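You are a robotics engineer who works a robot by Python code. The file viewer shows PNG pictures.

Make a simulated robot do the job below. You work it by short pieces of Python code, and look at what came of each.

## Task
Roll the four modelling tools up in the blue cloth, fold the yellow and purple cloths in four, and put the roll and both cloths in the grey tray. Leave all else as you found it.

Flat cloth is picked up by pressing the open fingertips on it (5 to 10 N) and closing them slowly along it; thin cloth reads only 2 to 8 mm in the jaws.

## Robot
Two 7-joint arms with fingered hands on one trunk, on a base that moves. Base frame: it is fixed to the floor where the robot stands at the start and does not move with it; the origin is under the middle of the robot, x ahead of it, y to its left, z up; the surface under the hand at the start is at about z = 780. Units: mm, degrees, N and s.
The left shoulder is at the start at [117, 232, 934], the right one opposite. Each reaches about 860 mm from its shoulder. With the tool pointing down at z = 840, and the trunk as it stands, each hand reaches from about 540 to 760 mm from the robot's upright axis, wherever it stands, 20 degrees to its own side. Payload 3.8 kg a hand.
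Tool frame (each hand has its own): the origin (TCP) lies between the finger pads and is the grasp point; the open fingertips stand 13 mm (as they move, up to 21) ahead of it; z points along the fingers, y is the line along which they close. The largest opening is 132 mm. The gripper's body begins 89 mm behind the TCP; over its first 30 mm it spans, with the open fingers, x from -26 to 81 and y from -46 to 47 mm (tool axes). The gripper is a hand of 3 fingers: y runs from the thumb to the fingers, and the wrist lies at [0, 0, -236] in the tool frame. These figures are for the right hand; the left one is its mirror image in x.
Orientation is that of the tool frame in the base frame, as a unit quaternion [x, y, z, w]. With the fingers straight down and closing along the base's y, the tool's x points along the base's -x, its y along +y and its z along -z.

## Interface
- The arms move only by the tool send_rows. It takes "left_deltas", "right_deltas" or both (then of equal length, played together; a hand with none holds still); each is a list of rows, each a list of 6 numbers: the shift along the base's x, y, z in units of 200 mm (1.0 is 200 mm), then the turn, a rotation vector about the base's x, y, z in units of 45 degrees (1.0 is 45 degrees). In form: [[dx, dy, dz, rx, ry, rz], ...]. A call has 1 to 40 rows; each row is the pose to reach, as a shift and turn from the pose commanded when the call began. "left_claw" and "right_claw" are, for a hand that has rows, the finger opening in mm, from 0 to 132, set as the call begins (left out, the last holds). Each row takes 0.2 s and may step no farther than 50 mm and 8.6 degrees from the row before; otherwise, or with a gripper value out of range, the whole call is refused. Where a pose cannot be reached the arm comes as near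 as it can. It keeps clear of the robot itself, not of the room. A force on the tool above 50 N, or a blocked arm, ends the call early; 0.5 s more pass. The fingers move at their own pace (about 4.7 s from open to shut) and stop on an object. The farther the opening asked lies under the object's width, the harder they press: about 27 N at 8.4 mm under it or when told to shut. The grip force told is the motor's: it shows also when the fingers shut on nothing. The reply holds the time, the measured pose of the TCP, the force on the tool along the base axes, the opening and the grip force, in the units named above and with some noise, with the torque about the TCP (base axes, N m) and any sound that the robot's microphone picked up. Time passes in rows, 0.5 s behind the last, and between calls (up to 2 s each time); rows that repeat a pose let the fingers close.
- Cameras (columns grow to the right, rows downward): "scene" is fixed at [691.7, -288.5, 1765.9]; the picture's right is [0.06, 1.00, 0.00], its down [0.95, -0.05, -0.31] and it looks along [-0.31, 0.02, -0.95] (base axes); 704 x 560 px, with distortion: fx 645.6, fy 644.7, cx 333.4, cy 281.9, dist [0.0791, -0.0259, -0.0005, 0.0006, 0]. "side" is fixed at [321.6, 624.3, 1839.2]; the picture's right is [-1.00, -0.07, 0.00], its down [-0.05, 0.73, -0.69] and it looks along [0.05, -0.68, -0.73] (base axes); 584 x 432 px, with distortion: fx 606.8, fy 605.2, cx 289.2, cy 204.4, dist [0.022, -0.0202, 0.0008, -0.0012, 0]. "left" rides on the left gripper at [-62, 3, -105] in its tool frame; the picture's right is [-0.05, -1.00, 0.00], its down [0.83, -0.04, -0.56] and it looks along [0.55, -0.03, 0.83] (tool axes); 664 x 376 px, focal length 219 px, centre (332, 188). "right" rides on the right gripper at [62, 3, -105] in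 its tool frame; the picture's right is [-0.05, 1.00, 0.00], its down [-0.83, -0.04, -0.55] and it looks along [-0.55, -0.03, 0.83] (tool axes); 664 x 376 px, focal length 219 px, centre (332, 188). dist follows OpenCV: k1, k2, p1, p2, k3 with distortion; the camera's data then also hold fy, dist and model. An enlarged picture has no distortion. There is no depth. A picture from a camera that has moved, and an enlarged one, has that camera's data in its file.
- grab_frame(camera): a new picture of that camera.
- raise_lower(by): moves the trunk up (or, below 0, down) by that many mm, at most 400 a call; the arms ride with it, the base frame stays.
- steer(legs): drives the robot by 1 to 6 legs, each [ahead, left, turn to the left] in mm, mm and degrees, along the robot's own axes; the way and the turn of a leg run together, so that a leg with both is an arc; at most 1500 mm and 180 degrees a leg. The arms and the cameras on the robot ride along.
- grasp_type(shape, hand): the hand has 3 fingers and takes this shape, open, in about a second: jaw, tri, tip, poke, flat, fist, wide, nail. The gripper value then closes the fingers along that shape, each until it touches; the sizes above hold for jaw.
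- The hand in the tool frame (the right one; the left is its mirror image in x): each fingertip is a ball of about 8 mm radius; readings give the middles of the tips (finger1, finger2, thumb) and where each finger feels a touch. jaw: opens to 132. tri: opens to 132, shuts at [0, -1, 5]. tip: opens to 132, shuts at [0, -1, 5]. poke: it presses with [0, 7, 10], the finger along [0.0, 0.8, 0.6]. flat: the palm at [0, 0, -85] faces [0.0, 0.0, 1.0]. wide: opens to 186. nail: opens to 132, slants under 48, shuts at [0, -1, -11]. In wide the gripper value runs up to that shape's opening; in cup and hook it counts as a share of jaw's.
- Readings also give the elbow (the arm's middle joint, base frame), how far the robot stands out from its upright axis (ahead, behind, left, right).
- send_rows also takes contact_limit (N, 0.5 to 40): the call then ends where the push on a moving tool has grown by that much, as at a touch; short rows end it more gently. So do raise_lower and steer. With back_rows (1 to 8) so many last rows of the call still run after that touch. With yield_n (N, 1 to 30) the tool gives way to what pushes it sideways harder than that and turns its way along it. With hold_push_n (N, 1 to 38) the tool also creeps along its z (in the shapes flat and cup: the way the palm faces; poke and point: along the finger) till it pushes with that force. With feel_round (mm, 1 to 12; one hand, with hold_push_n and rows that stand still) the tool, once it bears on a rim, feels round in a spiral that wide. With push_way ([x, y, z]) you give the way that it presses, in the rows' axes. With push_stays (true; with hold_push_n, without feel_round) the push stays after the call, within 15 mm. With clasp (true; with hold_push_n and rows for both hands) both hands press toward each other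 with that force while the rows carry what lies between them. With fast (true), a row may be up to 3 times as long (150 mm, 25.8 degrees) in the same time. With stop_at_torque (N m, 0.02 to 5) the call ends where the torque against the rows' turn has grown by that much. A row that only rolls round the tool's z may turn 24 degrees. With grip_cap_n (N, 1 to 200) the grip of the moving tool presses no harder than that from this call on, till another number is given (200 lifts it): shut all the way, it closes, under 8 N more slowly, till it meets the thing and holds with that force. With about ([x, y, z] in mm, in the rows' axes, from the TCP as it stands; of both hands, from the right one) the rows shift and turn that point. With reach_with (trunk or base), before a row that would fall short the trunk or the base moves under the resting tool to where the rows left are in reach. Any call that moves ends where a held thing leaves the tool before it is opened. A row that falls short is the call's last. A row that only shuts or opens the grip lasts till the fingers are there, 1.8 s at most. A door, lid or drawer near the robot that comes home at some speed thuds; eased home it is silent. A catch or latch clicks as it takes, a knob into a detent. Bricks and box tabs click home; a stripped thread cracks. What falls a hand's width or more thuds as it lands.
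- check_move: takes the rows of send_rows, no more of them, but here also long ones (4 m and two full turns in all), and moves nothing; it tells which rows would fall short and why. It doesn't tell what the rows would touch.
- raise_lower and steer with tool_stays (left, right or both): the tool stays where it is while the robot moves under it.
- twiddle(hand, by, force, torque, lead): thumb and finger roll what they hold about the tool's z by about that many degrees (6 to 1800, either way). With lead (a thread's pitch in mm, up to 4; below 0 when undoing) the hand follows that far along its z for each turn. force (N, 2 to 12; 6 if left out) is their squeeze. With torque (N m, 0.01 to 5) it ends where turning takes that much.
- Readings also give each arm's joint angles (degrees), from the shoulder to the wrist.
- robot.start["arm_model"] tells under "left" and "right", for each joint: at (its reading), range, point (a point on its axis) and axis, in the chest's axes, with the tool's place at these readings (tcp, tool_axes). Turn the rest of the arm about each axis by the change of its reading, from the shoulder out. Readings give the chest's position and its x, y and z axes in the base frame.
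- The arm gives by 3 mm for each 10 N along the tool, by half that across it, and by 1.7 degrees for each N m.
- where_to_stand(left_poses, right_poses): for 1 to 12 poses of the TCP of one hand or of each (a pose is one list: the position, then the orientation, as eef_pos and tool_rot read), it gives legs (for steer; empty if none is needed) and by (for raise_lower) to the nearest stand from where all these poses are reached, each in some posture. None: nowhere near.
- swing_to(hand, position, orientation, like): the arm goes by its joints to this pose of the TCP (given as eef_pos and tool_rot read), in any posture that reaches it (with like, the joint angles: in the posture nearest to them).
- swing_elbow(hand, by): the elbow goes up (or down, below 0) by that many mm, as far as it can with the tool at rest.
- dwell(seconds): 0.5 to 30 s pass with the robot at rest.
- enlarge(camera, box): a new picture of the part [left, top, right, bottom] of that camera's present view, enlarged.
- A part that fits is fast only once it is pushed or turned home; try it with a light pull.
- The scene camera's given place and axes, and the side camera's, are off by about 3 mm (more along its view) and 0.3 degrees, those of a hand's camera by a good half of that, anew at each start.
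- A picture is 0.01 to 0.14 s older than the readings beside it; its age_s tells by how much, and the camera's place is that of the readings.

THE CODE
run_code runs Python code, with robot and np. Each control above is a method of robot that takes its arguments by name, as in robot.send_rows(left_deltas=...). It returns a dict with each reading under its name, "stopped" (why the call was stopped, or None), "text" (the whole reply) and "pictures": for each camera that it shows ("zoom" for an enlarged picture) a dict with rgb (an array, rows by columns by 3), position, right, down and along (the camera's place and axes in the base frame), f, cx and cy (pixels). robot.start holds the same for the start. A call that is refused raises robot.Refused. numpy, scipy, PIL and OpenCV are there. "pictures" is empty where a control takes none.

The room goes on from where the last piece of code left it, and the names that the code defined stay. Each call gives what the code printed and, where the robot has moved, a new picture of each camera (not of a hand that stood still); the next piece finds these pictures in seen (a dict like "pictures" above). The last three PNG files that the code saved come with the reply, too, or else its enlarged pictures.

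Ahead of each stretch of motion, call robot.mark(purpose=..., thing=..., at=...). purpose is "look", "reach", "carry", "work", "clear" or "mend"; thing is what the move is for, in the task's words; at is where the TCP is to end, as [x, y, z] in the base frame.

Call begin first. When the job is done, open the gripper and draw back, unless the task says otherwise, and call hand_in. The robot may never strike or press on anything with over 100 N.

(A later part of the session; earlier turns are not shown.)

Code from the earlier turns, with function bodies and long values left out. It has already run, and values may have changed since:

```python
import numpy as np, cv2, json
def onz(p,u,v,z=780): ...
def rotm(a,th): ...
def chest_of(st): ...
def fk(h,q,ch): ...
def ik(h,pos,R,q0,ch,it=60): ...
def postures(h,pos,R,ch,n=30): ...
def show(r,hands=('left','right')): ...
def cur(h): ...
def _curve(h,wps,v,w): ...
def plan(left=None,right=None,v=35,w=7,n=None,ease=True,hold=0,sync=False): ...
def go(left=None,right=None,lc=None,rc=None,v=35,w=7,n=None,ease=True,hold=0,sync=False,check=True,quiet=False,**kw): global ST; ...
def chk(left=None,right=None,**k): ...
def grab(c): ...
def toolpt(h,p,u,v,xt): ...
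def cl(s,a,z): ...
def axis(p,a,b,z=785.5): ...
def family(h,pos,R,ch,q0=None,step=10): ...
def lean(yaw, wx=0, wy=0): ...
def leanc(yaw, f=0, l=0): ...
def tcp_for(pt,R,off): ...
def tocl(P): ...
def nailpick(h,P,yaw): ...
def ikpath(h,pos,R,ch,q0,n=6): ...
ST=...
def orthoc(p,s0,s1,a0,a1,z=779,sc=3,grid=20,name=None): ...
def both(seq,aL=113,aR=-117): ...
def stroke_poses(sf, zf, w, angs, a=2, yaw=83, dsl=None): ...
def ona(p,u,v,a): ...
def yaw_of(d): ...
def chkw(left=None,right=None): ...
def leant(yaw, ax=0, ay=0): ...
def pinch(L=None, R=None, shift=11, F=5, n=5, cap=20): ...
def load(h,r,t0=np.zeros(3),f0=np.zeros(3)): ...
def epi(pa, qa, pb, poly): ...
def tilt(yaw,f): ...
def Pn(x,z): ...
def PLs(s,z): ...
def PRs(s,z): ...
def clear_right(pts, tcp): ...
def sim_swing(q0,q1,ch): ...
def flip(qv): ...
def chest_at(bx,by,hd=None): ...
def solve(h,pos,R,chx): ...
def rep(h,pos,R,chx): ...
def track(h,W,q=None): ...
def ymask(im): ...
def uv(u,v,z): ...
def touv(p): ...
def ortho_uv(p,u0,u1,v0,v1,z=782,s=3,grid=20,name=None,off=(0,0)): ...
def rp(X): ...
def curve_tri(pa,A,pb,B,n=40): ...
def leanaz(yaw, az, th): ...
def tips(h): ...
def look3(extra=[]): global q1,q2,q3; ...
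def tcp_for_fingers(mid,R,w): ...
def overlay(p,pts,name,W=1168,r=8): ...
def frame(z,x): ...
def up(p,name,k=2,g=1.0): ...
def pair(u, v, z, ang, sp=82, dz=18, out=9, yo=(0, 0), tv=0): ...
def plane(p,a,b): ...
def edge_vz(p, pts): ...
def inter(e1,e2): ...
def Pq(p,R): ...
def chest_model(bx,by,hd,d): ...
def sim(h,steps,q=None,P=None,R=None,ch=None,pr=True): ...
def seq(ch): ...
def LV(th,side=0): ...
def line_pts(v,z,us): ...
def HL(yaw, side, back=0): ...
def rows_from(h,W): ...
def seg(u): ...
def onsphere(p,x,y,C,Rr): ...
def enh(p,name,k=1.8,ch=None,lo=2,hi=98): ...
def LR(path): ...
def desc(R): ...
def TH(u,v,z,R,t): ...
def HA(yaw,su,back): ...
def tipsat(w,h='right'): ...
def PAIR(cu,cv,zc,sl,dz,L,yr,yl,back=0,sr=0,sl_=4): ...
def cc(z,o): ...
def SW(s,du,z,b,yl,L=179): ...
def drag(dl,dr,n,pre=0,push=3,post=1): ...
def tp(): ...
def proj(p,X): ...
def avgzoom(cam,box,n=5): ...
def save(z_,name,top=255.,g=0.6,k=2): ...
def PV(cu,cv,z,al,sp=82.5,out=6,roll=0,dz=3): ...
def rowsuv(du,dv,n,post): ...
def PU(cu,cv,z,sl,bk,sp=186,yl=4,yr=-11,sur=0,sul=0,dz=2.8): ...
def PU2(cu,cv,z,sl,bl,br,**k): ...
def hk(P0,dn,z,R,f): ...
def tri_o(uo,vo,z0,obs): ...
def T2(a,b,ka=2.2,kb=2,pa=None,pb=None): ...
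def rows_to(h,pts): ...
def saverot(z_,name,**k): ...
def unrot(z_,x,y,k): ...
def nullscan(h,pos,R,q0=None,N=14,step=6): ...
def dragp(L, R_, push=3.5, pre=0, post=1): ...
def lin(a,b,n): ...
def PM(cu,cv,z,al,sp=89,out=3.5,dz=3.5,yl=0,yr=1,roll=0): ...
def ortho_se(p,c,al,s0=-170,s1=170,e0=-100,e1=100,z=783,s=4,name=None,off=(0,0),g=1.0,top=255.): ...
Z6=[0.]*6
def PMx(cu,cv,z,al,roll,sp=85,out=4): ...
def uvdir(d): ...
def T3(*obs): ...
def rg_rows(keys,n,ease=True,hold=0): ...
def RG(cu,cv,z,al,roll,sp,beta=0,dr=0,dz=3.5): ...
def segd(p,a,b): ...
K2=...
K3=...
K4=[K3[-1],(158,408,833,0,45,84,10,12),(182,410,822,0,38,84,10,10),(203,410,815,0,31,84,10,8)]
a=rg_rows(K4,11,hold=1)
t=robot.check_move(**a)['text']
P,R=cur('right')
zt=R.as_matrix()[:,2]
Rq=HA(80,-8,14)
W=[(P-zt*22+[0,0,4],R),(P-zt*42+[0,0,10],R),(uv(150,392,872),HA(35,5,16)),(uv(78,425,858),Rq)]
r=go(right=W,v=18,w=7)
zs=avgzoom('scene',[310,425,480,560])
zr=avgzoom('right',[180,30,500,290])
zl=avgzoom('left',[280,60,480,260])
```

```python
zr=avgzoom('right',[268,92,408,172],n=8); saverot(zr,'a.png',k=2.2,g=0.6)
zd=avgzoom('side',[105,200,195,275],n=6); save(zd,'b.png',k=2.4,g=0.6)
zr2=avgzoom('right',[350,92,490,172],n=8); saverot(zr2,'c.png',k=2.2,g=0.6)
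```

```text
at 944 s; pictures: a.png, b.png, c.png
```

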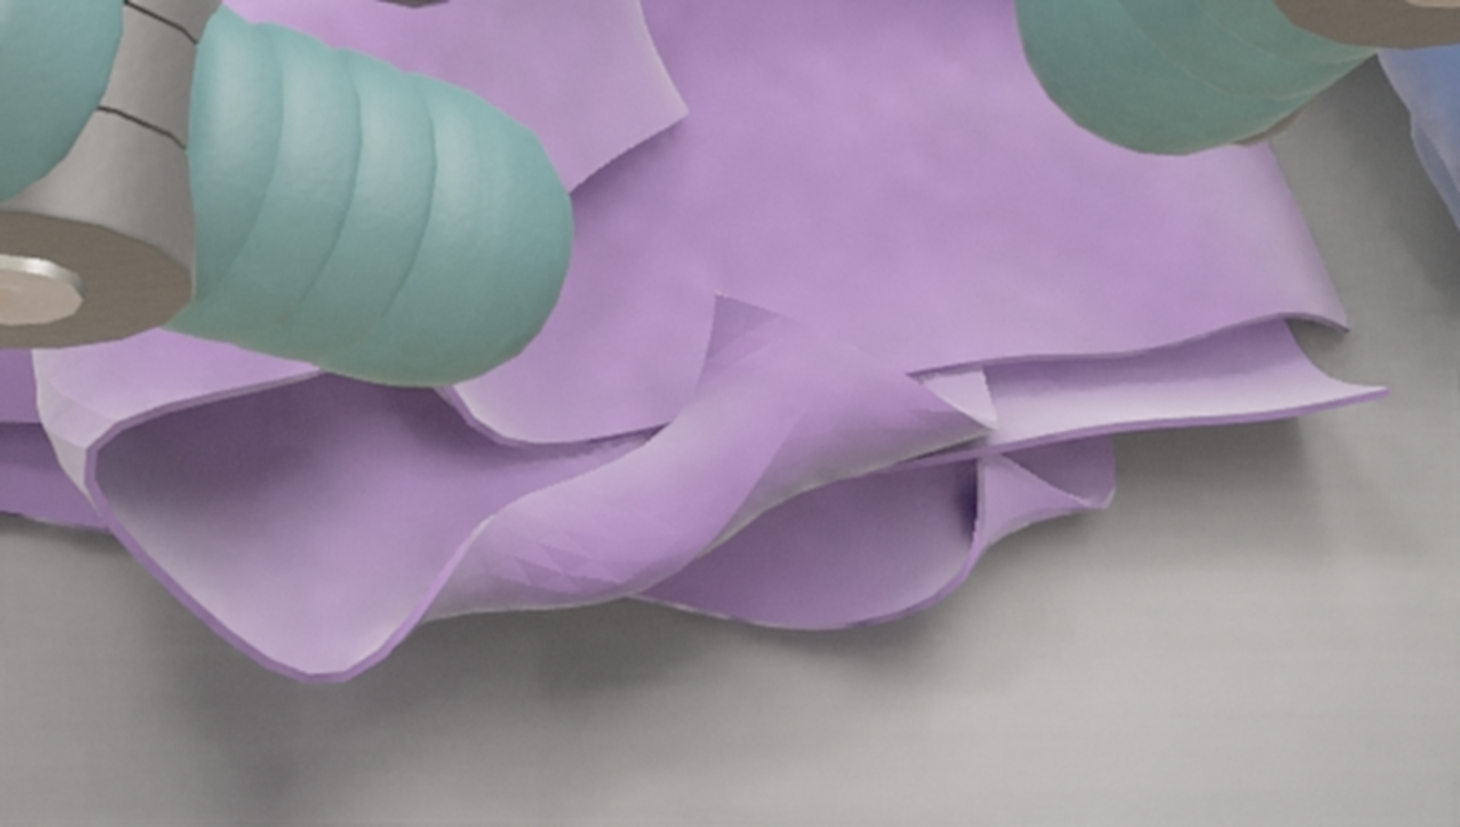

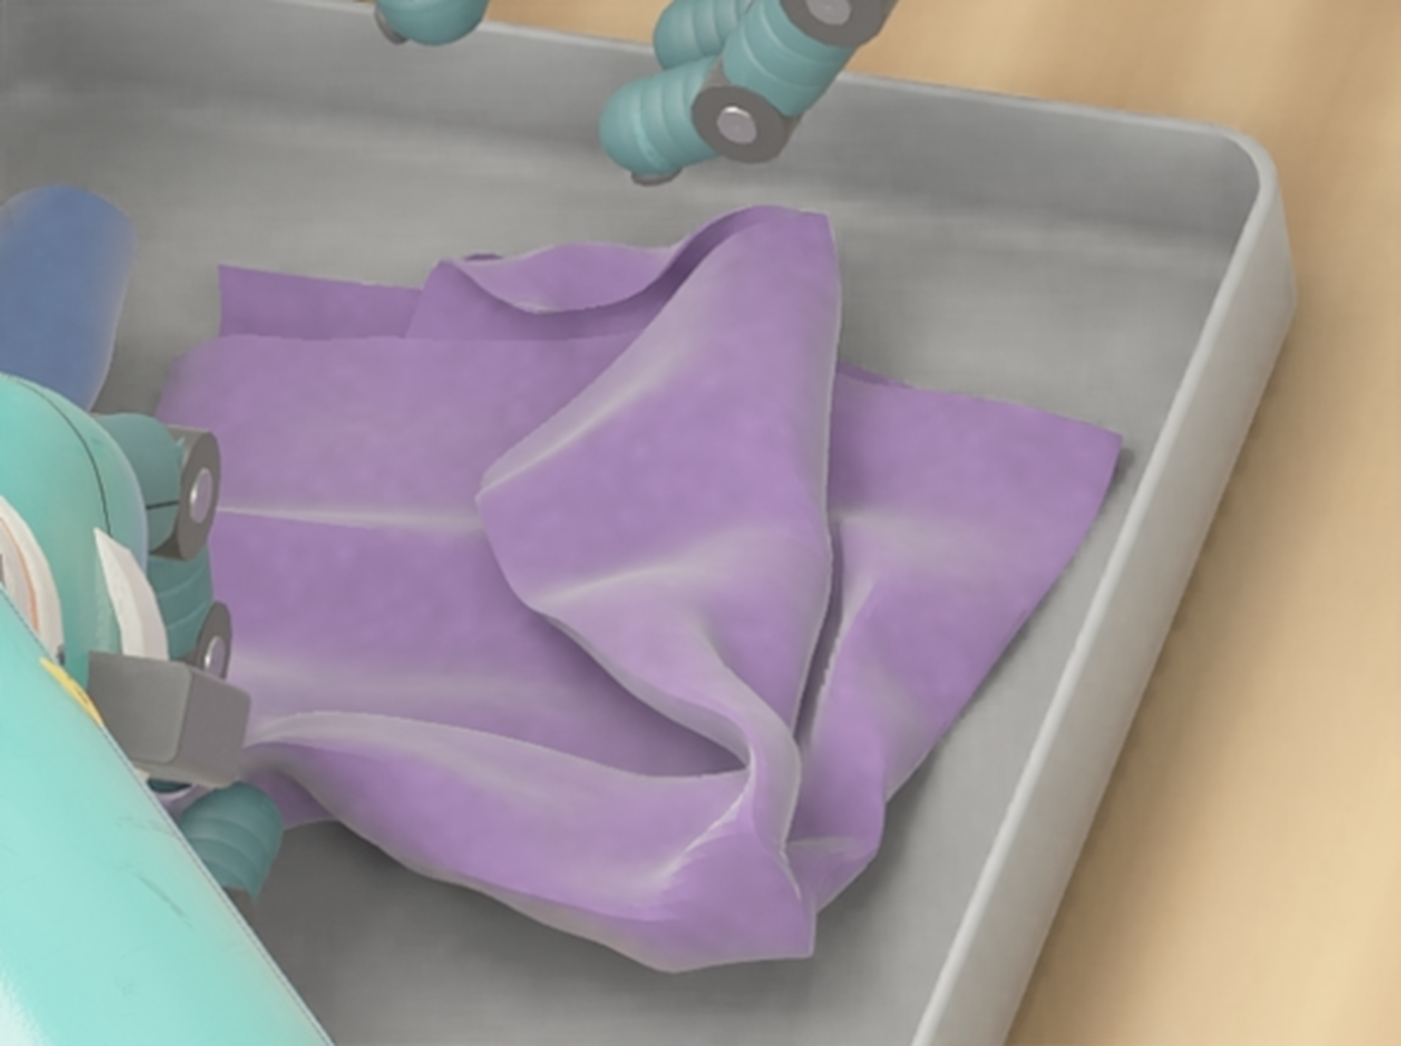

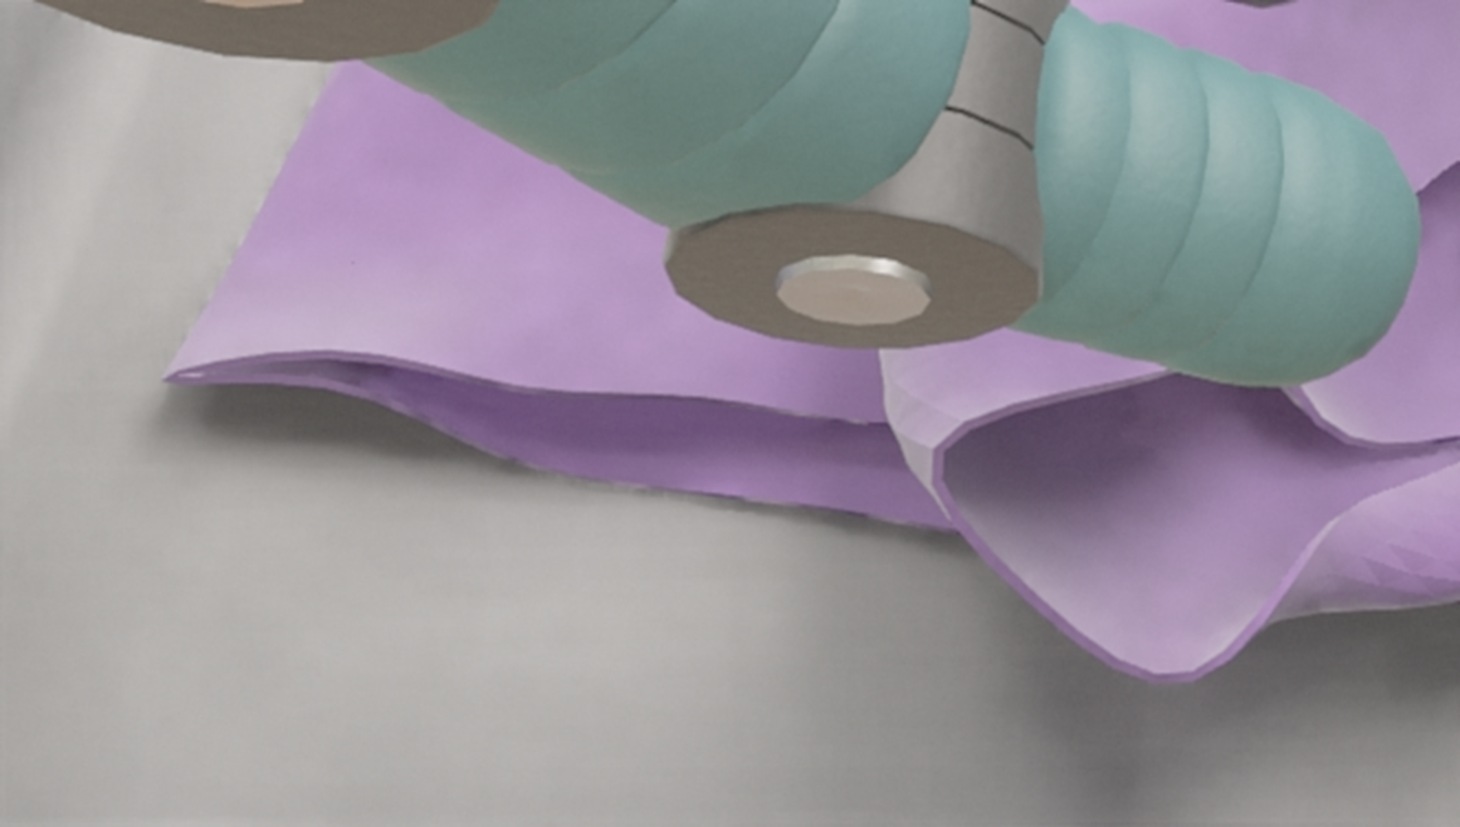

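```python
def R_(z_,x,y,k=2.2):
    xx,yy=unrot(z_,x,y,k); return (z_,xx,yy,1)
pts={'T_R tip':((717,293),(540,312),(297,667)),'T_R hinge far':((997,430),(440,262),None),'T edge mid':((490,520),(690,240),None),'T loop':((330,680),(765,207),None),'T loop top':((90,455),(828,215),None),
'flap tip':((688,113),(477,497),(430,690)),'T_L':((1388,392),(219,265),(252,1000)),'B_R':((1350,330),(222,336),None)}
for n,(a,b,c) in pts.items():
    s='%s r+side %s'%(n,T3(R_(zr,*a),(zd,*b,2.4)))
    if c: s+=' r+scene %s  side+scene %s'%(T3(R_(zr,*a),(zs,*c,1.8)),T3((zd,*b,2.4),(zs,*c,1.8)))
    print(s)
print('foldL',T3(R_(zr2,165,378),(zd,1122,437,2.4)))
print('B_L',touv(onz(zr,*unrot(zr,1110,500,2.2),790)),touv(onz(zr,*unrot(zr,830,630,2.2),784)))
print('crease corner',T3((zd,812,955,2.4),(zs,920,238,1.8)))
```

```text
T_R tip r+side ([90.0, 435.0, 805.0], [2.9, 2.9]) r+scene ([91.0, 433.0, 802.0], [0.5, 0.5])  side+scene ([91.0, 435.0, 808.0], [1.8, 1.8])
T_R hinge far r+side ([81.0, 456.0, 802.0], [3.0, 3.0])
T edge mid r+side ([72.0, 416.0, 806.0], [2.2, 2.2])
T loop r+side ([61.0, 406.0, 806.0], [2.7, 2.7])
T loop top r+side ([71.0, 391.0, 818.0], [2.3, 2.3])
flap tip r+side ([118.0, 438.0, 789.0], [2.9, 2.9]) r+scene ([117.0, 436.0, 789.0], [0.5, 0.5])  side+scene ([118.0, 438.0, 791.0], [2.4, 2.4])
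T_L r+side ([86.0, 493.0, 798.0], [3.5, 3.5]) r+scene ([87.0, 492.0, 794.0], [0.7, 0.7])  side+scene ([87.0, 493.0, 802.0], [1.9, 1.9])
B_R r+side ([95.0, 493.0, 792.0], [1.2, 1.2])
foldL ([89.0, 339.0, 794.0], [1.5, 1.5])
B_L [ 79.70299369 466.2518529 ] [ 72.22538906 443.40862654]
crease corner ([206.0, 349.0, 805.0], [1.3, 1.3])
at 944 s; pictures: none, as the robot has not moved
```

```python
Rd=HA(-7,7,15); tF=np.array([12,48.3,7.])
W=[(uv(64,432,856),HA(35,0,15)),TH(105,439,835,Rd,tF)]
track('right',W+[TH(105,439,800,Rd,tF),TH(63,441,793,Rd,tF),TH(63,484,793,Rd,tF)])
robot.mark(purpose='mend',thing='purple cloth',at=[float(x) for x in TH(105,439,800,Rd,tF)[0]])
r=go(right=W,rc=80,v=18,w=8); print(r['right_fingertips']); tp()
tF=np.array(r['right_fingertips'][0])
r=go(right=[TH(105,439,802,Rd,tF)],v=8,w=8); tp()
zr=avgzoom('right',[260,60,520,240]); save(zr,'a.png',k=2.2,g=0.6)
zd=avgzoom('side',[105,200,195,275],n=6); save(zd,'b.png',k=2.2,g=0.6)
zl=avgzoom('left',[330,70,480,220]); save(zl,'c.png',k=2.2,g=0.7)
```

```text
r [ 715. -294.  856.] err 0.0 [124, 58, -80, 70, -90, 81, 84] elb [ 381. -405. 1065.] clr 186
r [ 731. -301.  851.] err 0.0 [126, 52, -83, 64, -94, 83, 126] elb [ 397. -379. 1065.] clr 202
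r [ 731. -301.  816.] err 0.1 [123, 52, -84, 65, -95, 80, 127] elb [ 398. -382. 1049.] clr 201
r [ 727. -343.  809.] err 0.1 [121, 56, -84, 64, -95, 78, 123] elb [ 386. -401. 1045.] clr 189
r [ 770. -349.  809.] err 0.0 [122, 45, -83, 42, -94, 78, 111] elb [ 416. -350. 1035.] clr 218
t 947.0 stopped None
right pos [731.0, -302.0, 851.3] z [ 0.24 -0.15 -0.96] y [ 0.13  0.98 -0.12] w 77.8 gf 0.1 F [-0.8, 0.5, -0.4] elb [397.0, -379.0, 1065.0] q [126, 52, -82, 64, -94, 83, 126]
  >> ["right joints allow a turn about the tool's z of: [40.0, -290.0]", 'stops so far: 2']
[[11.8, 48.3, 5.2], [-12.3, 48.2, 4.4], [-0.2, -48.5, 4.6]]
left [[208.3, 464.6, 802.5], [205.3, 441.7, 801.6], [196.5, 452.9, 810.3]]
right [[104.6, 438.7, 837.3], [105.1, 461.8, 844.4], [8.9, 448.9, 852.9]]
t 948.5 stopped None
right pos [730.6, -301.0, 815.9] z [ 0.24 -0.15 -0.96] y [ 0.14  0.98 -0.12] w 77.8 gf 0.1 F [-0.8, 0.5, 0.0] elb [397.0, -383.1, 1048.0] q [122, 52, -83, 65, -96, 80, 127]
  >> ["right joints allow a turn about the tool's z of: [40.0, -290.0]", 'stops so far: 2']
left [[208.2, 464.6, 802.5], [205.2, 441.7, 801.6], [196.4, 452.9, 810.3]]
right [[105.7, 438.2, 802.3], [106.1, 461.3, 809.3], [9.8, 448.4, 817.1]]
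at 949 s; pictures: scene, right, side, a.png, b.png, c.png
```

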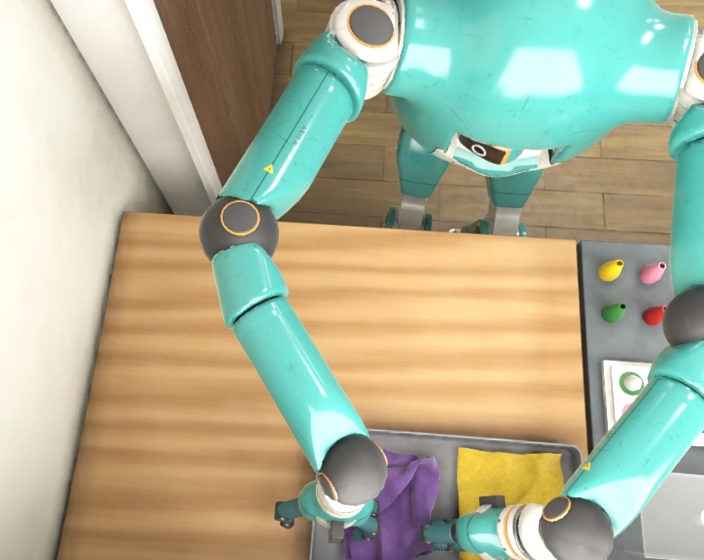

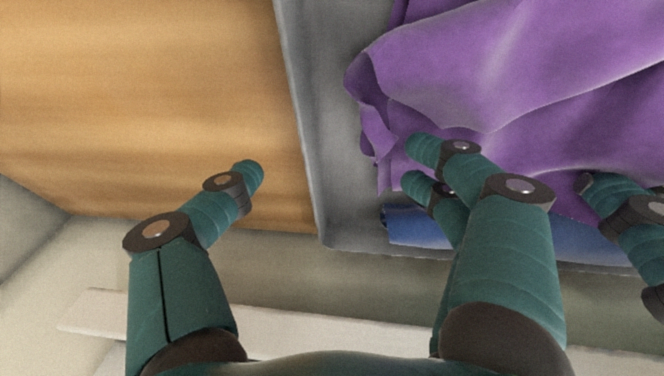

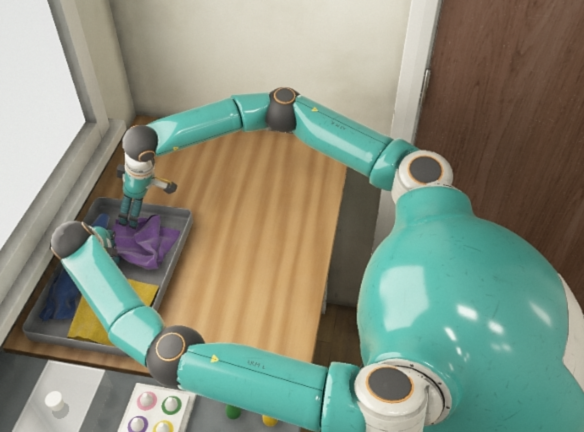

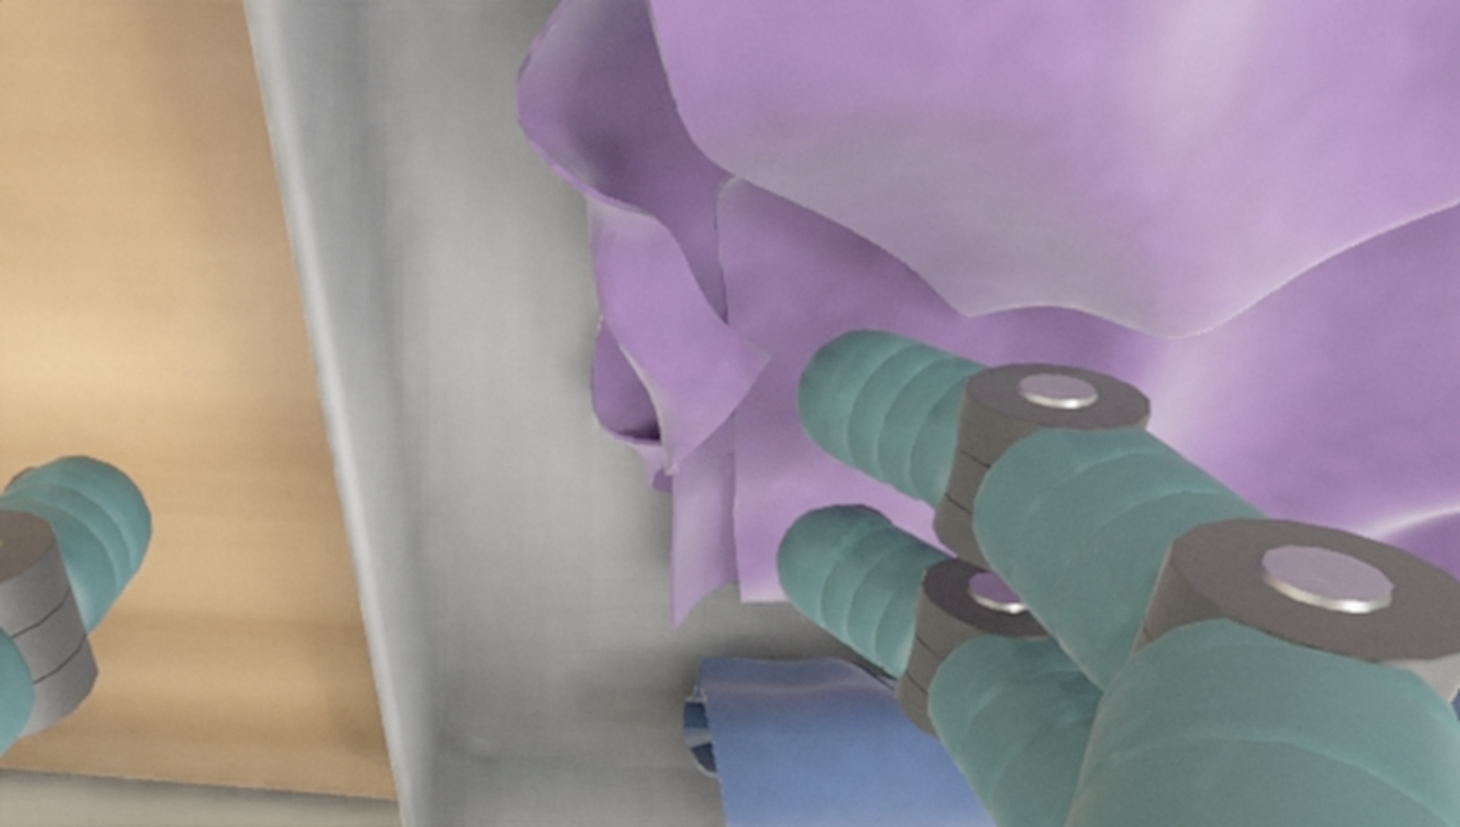

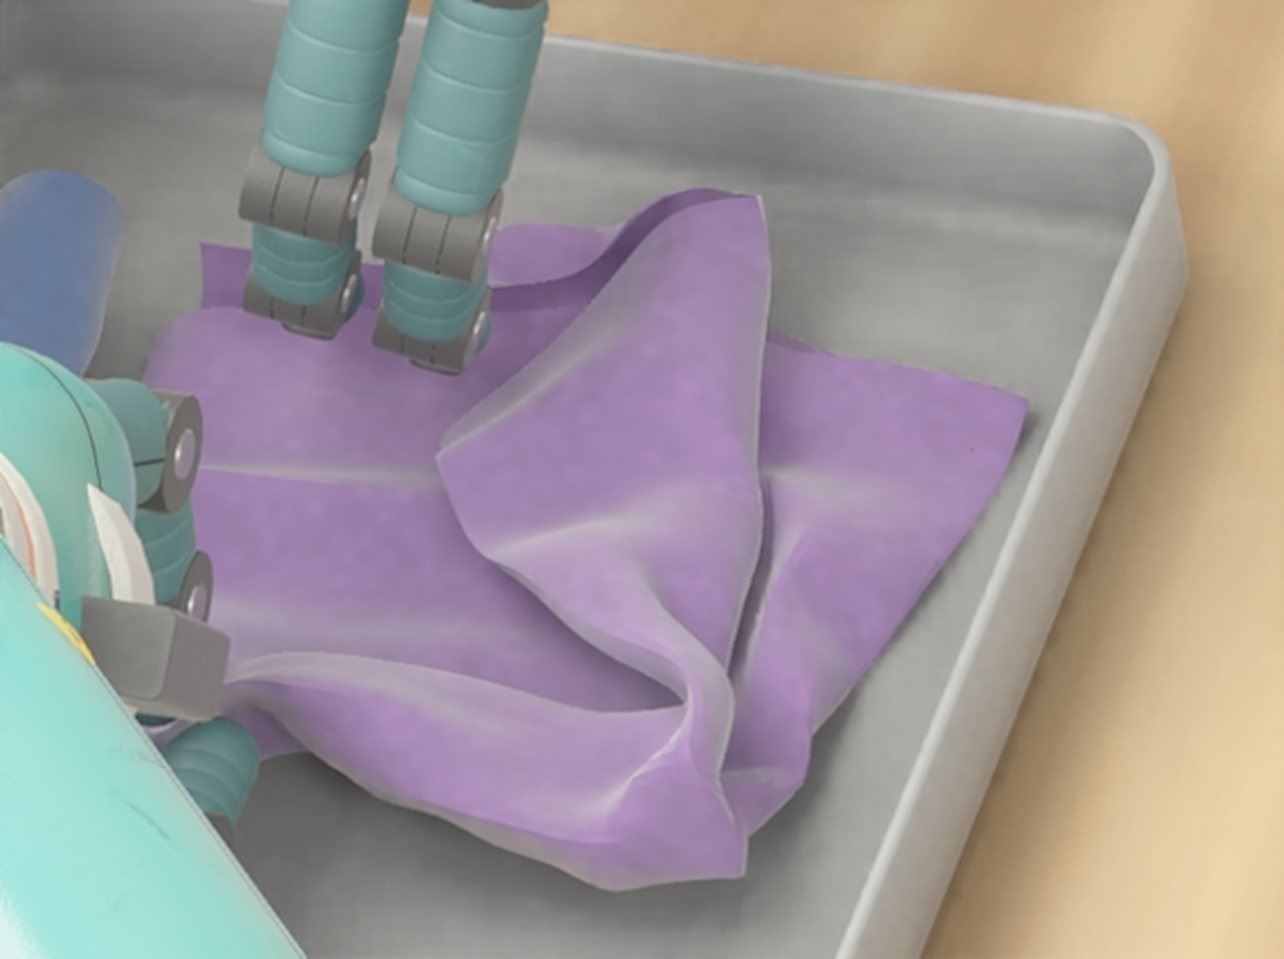

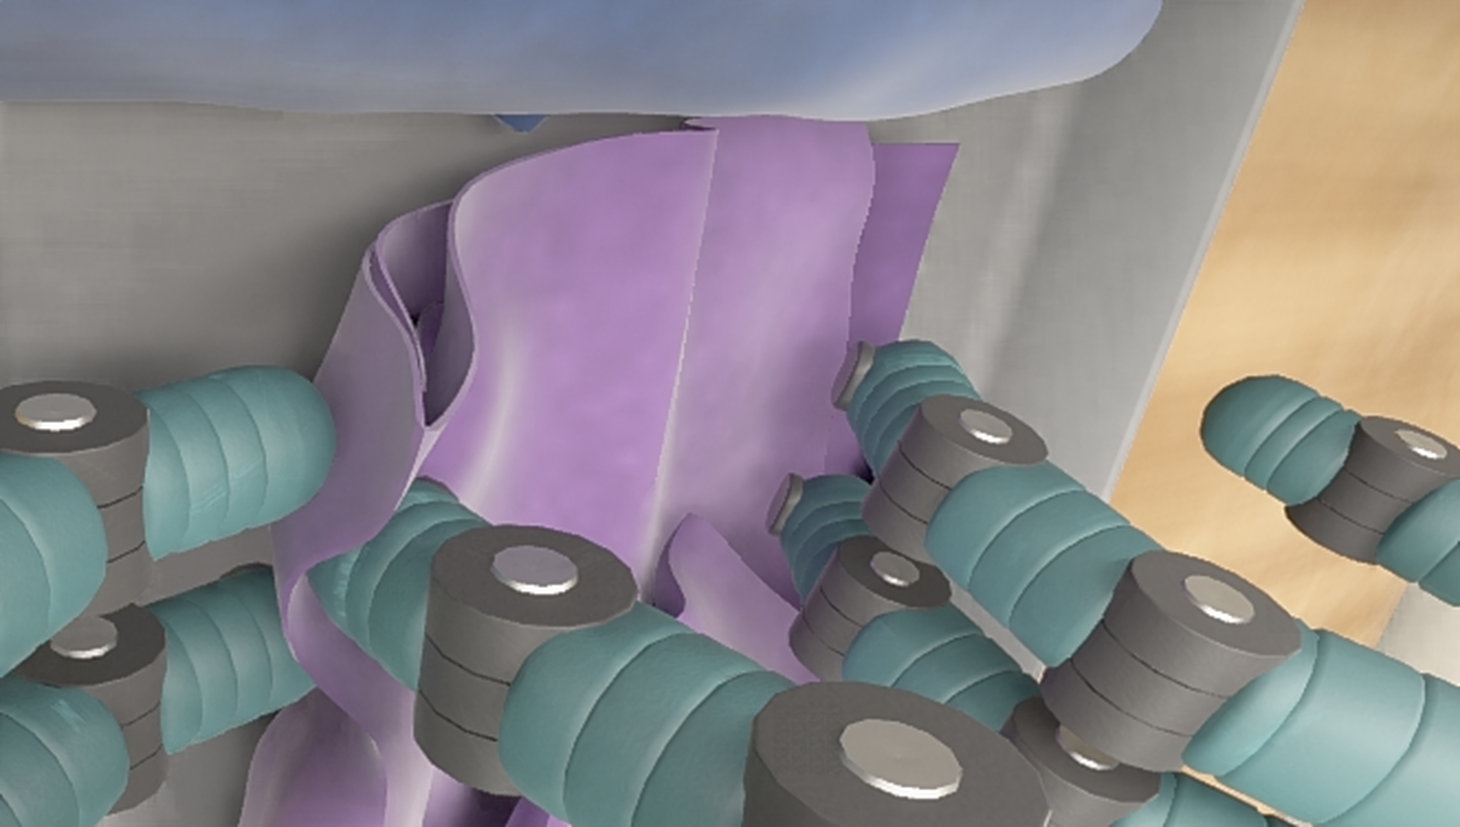

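```python
r=go(right=[TH(103,438,797.5,Rd,tF),TH(88,437,797.5,Rd,tF),TH(68,438,797.5,Rd,tF)],v=5,w=8,contact_limit=5); tp()
zr=avgzoom('right',[300,60,560,240]); save(zr,'a.png',k=2.2,g=0.6)
zd=avgzoom('side',[105,195,195,270],n=6); save(zd,'b.png',k=2.2,g=0.6)
zl=avgzoom('left',[350,70,500,220]); save(zl,'c.png',k=2.2,g=0.7)
```

```text
t 951.0 stopped None
right pos [725.9, -338.1, 811.0] z [ 0.24 -0.15 -0.96] y [ 0.14  0.98 -0.12] w 81.0 gf 0.1 F [-0.1, 2.2, 0.0] elb [387.1, -399.0, 1049.1] q [122, 56, -84, 65, -94, 78, 124]
  >> ["right joints allow a turn about the tool's z of: [50.0, -290.0]", 'stops so far: 2']
left [[207.6, 464.4, 802.4], [204.7, 441.5, 801.5], [194.8, 452.7, 811.1]]
right [[71.4, 438.0, 796.3], [68.6, 461.4, 804.2], [-27.5, 448.0, 812.4]]
at 951 s; pictures: scene, right, side, a.png, b.png, c.png
```

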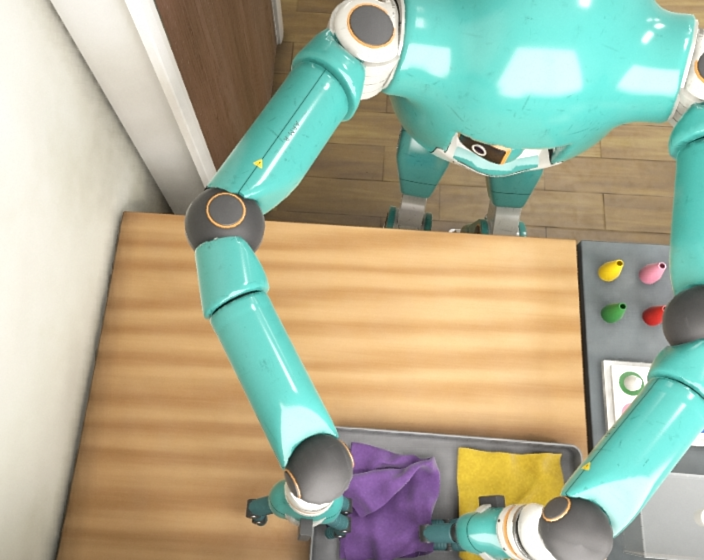

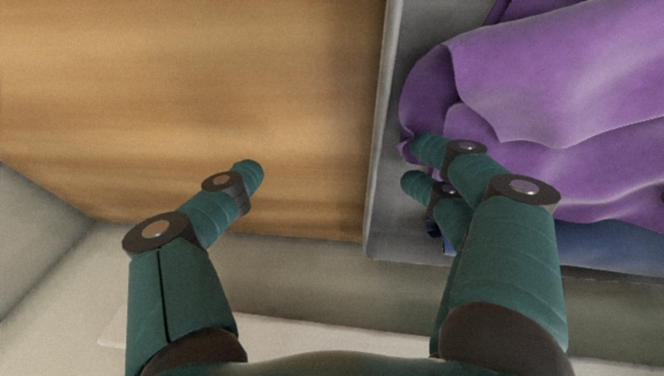

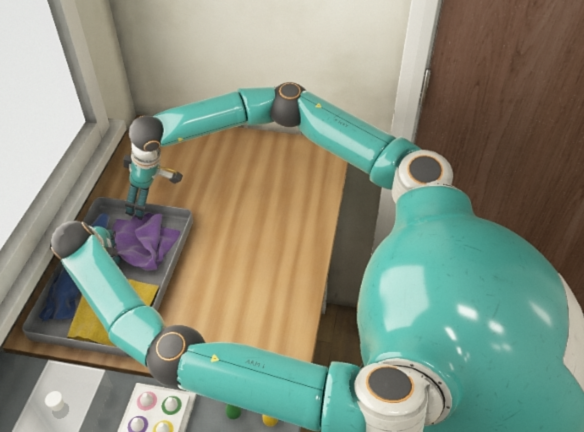

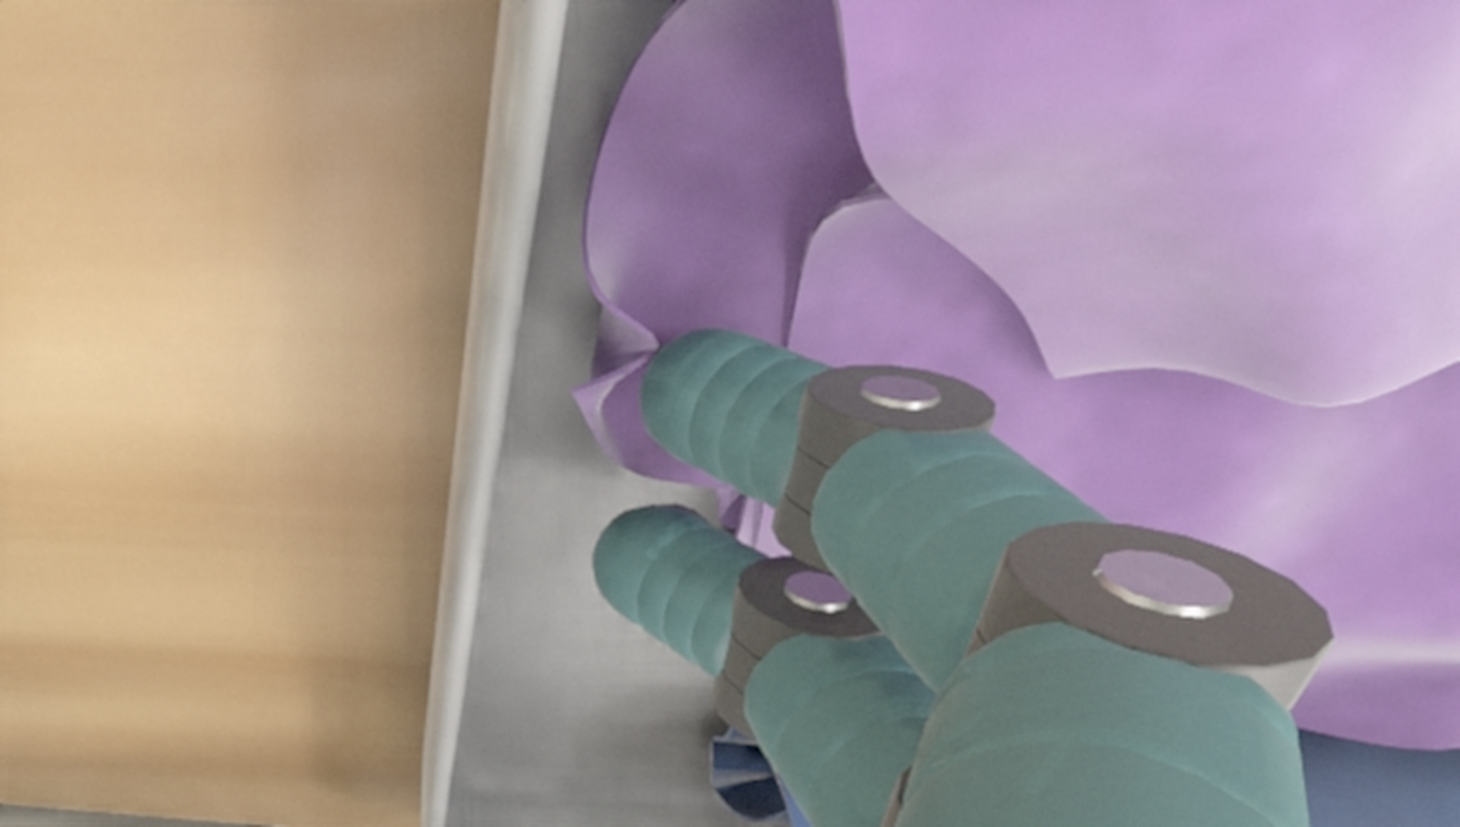

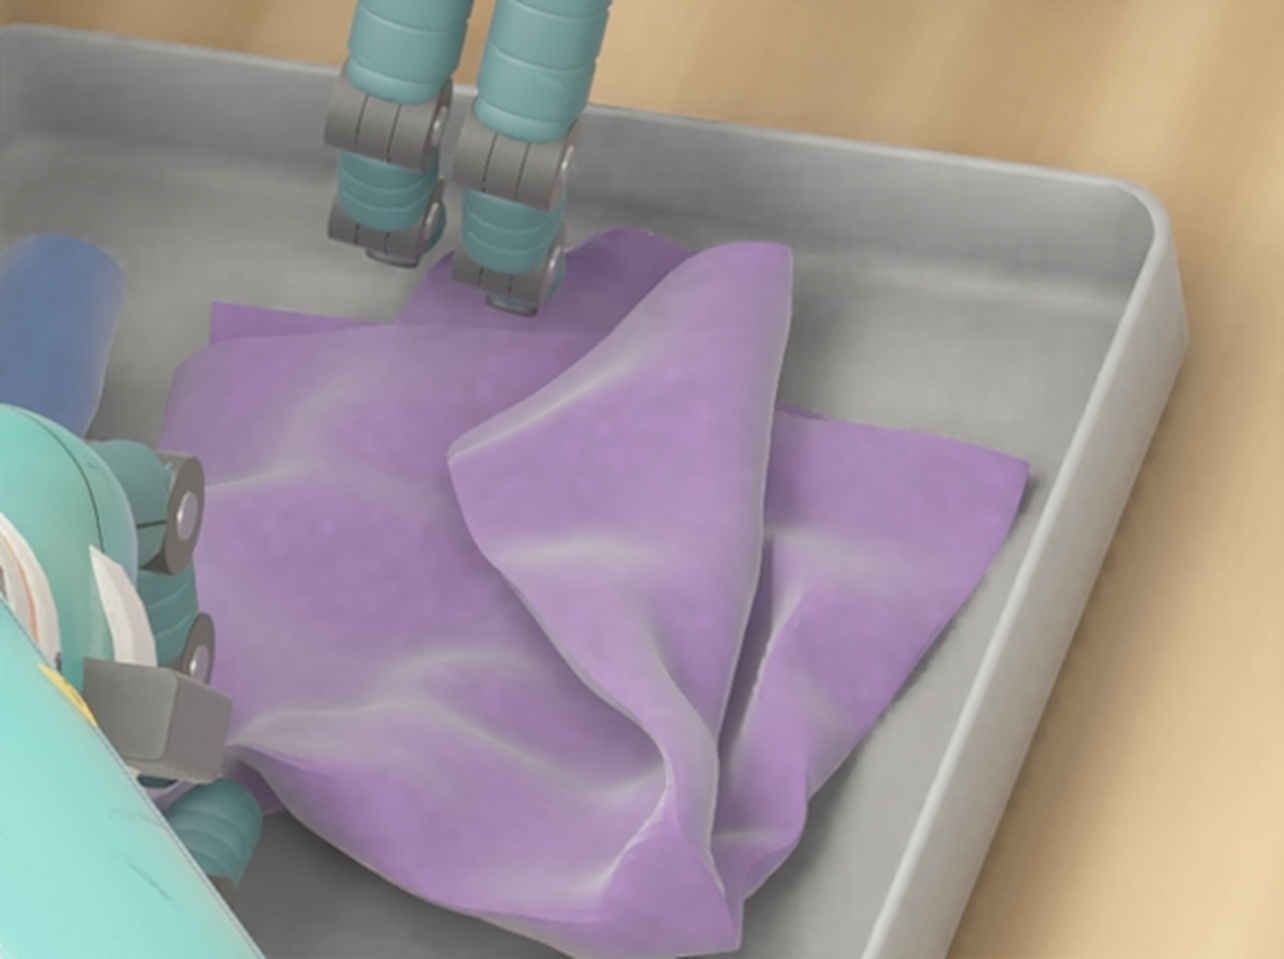

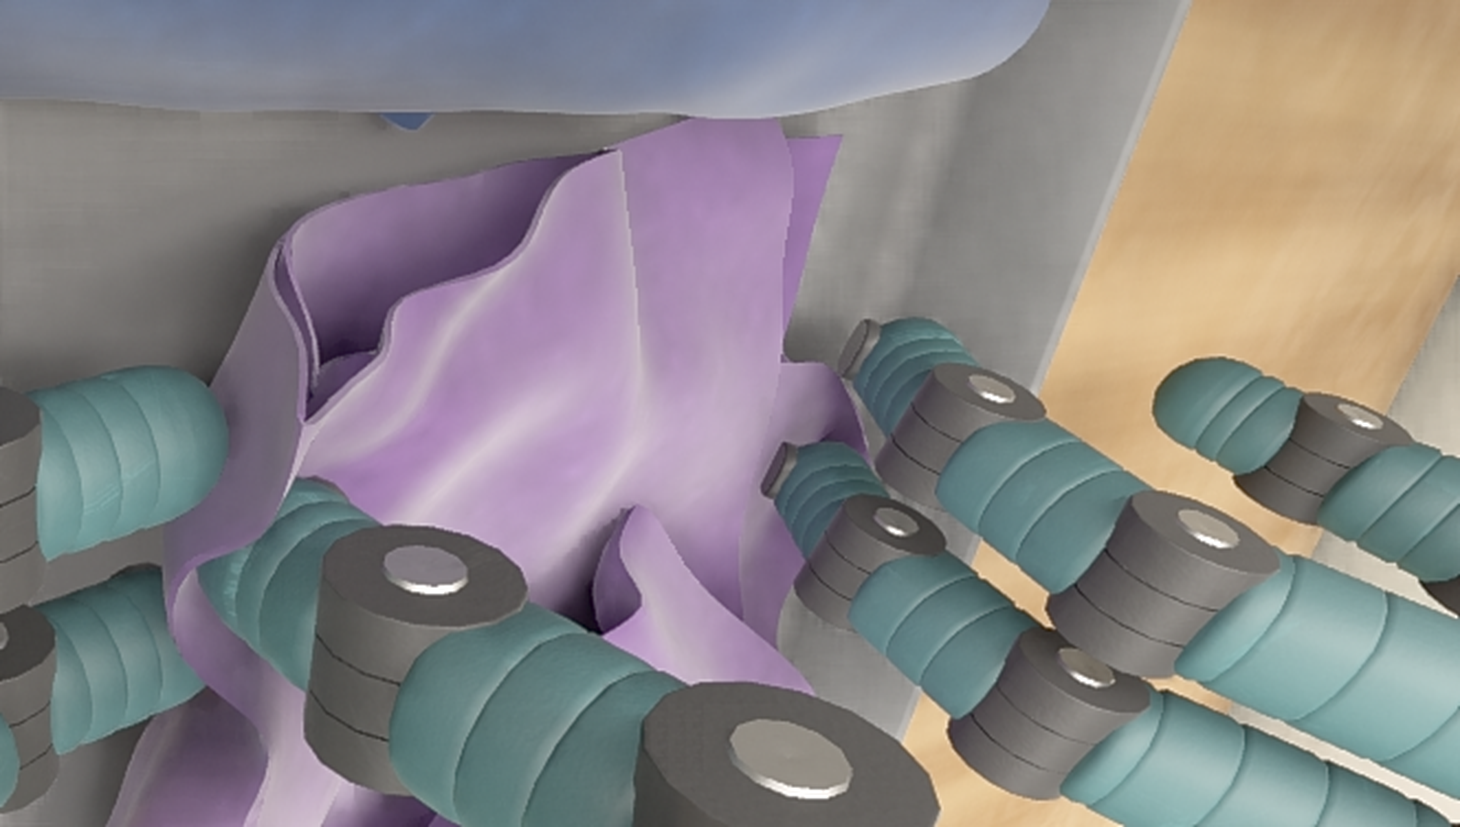

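```python
P,R=cur('right'); c0=np.array([203.,452.]); b0=np.array([68.3,438.]); rad=np.linalg.norm(b0-c0)-0.6
rows=[]
for k in range(1,11):
    v_=438+34*(0.5*k/10+0.5*(0.5-0.5*np.cos(np.pi*k/10))); u_=c0[0]-np.sqrt(rad**2-(v_-c0[1])**2)
    rows.append(list(map(float,np.r_[uvdir([u_-b0[0],v_-b0[1]])/200,0,0,0])))
robot.mark(purpose='mend',thing='purple cloth',at=[float(x) for x in P+np.array(rows[-1][:3])*200])
r=robot.send_rows(right_deltas=rows+[rows[-1]],contact_limit=6); ST.update(r); show(r,['right']); tp()
zr=avgzoom('right',[300,20,600,240]); save(zr,'a.png',k=2.2,g=0.6)
zd=avgzoom('side',[100,195,195,275],n=6); save(zd,'b.png',k=2.2,g=0.6)
zl=avgzoom('left',[350,70,500,220]); save(zl,'c.png',k=2.2,g=0.7)
```

```text
t 953.5 stopped None
right pos [759.4, -340.9, 811.2] z [ 0.24 -0.15 -0.96] y [ 0.14  0.98 -0.12] w 78.8 gf 0.0 F [-0.8, 0.4, -0.3] elb [410.0, -361.9, 1040.1] q [122, 48, -84, 48, -93, 78, 115]
left [[206.1, 465.1, 803.5], [205.6, 441.0, 802.4], [197.2, 452.5, 810.8]]
right [[68.6, 471.2, 796.8], [70.0, 494.9, 804.4], [-26.2, 481.6, 812.6]]
at 954 s; pictures: scene, right, side, a.png, b.png, c.png
```

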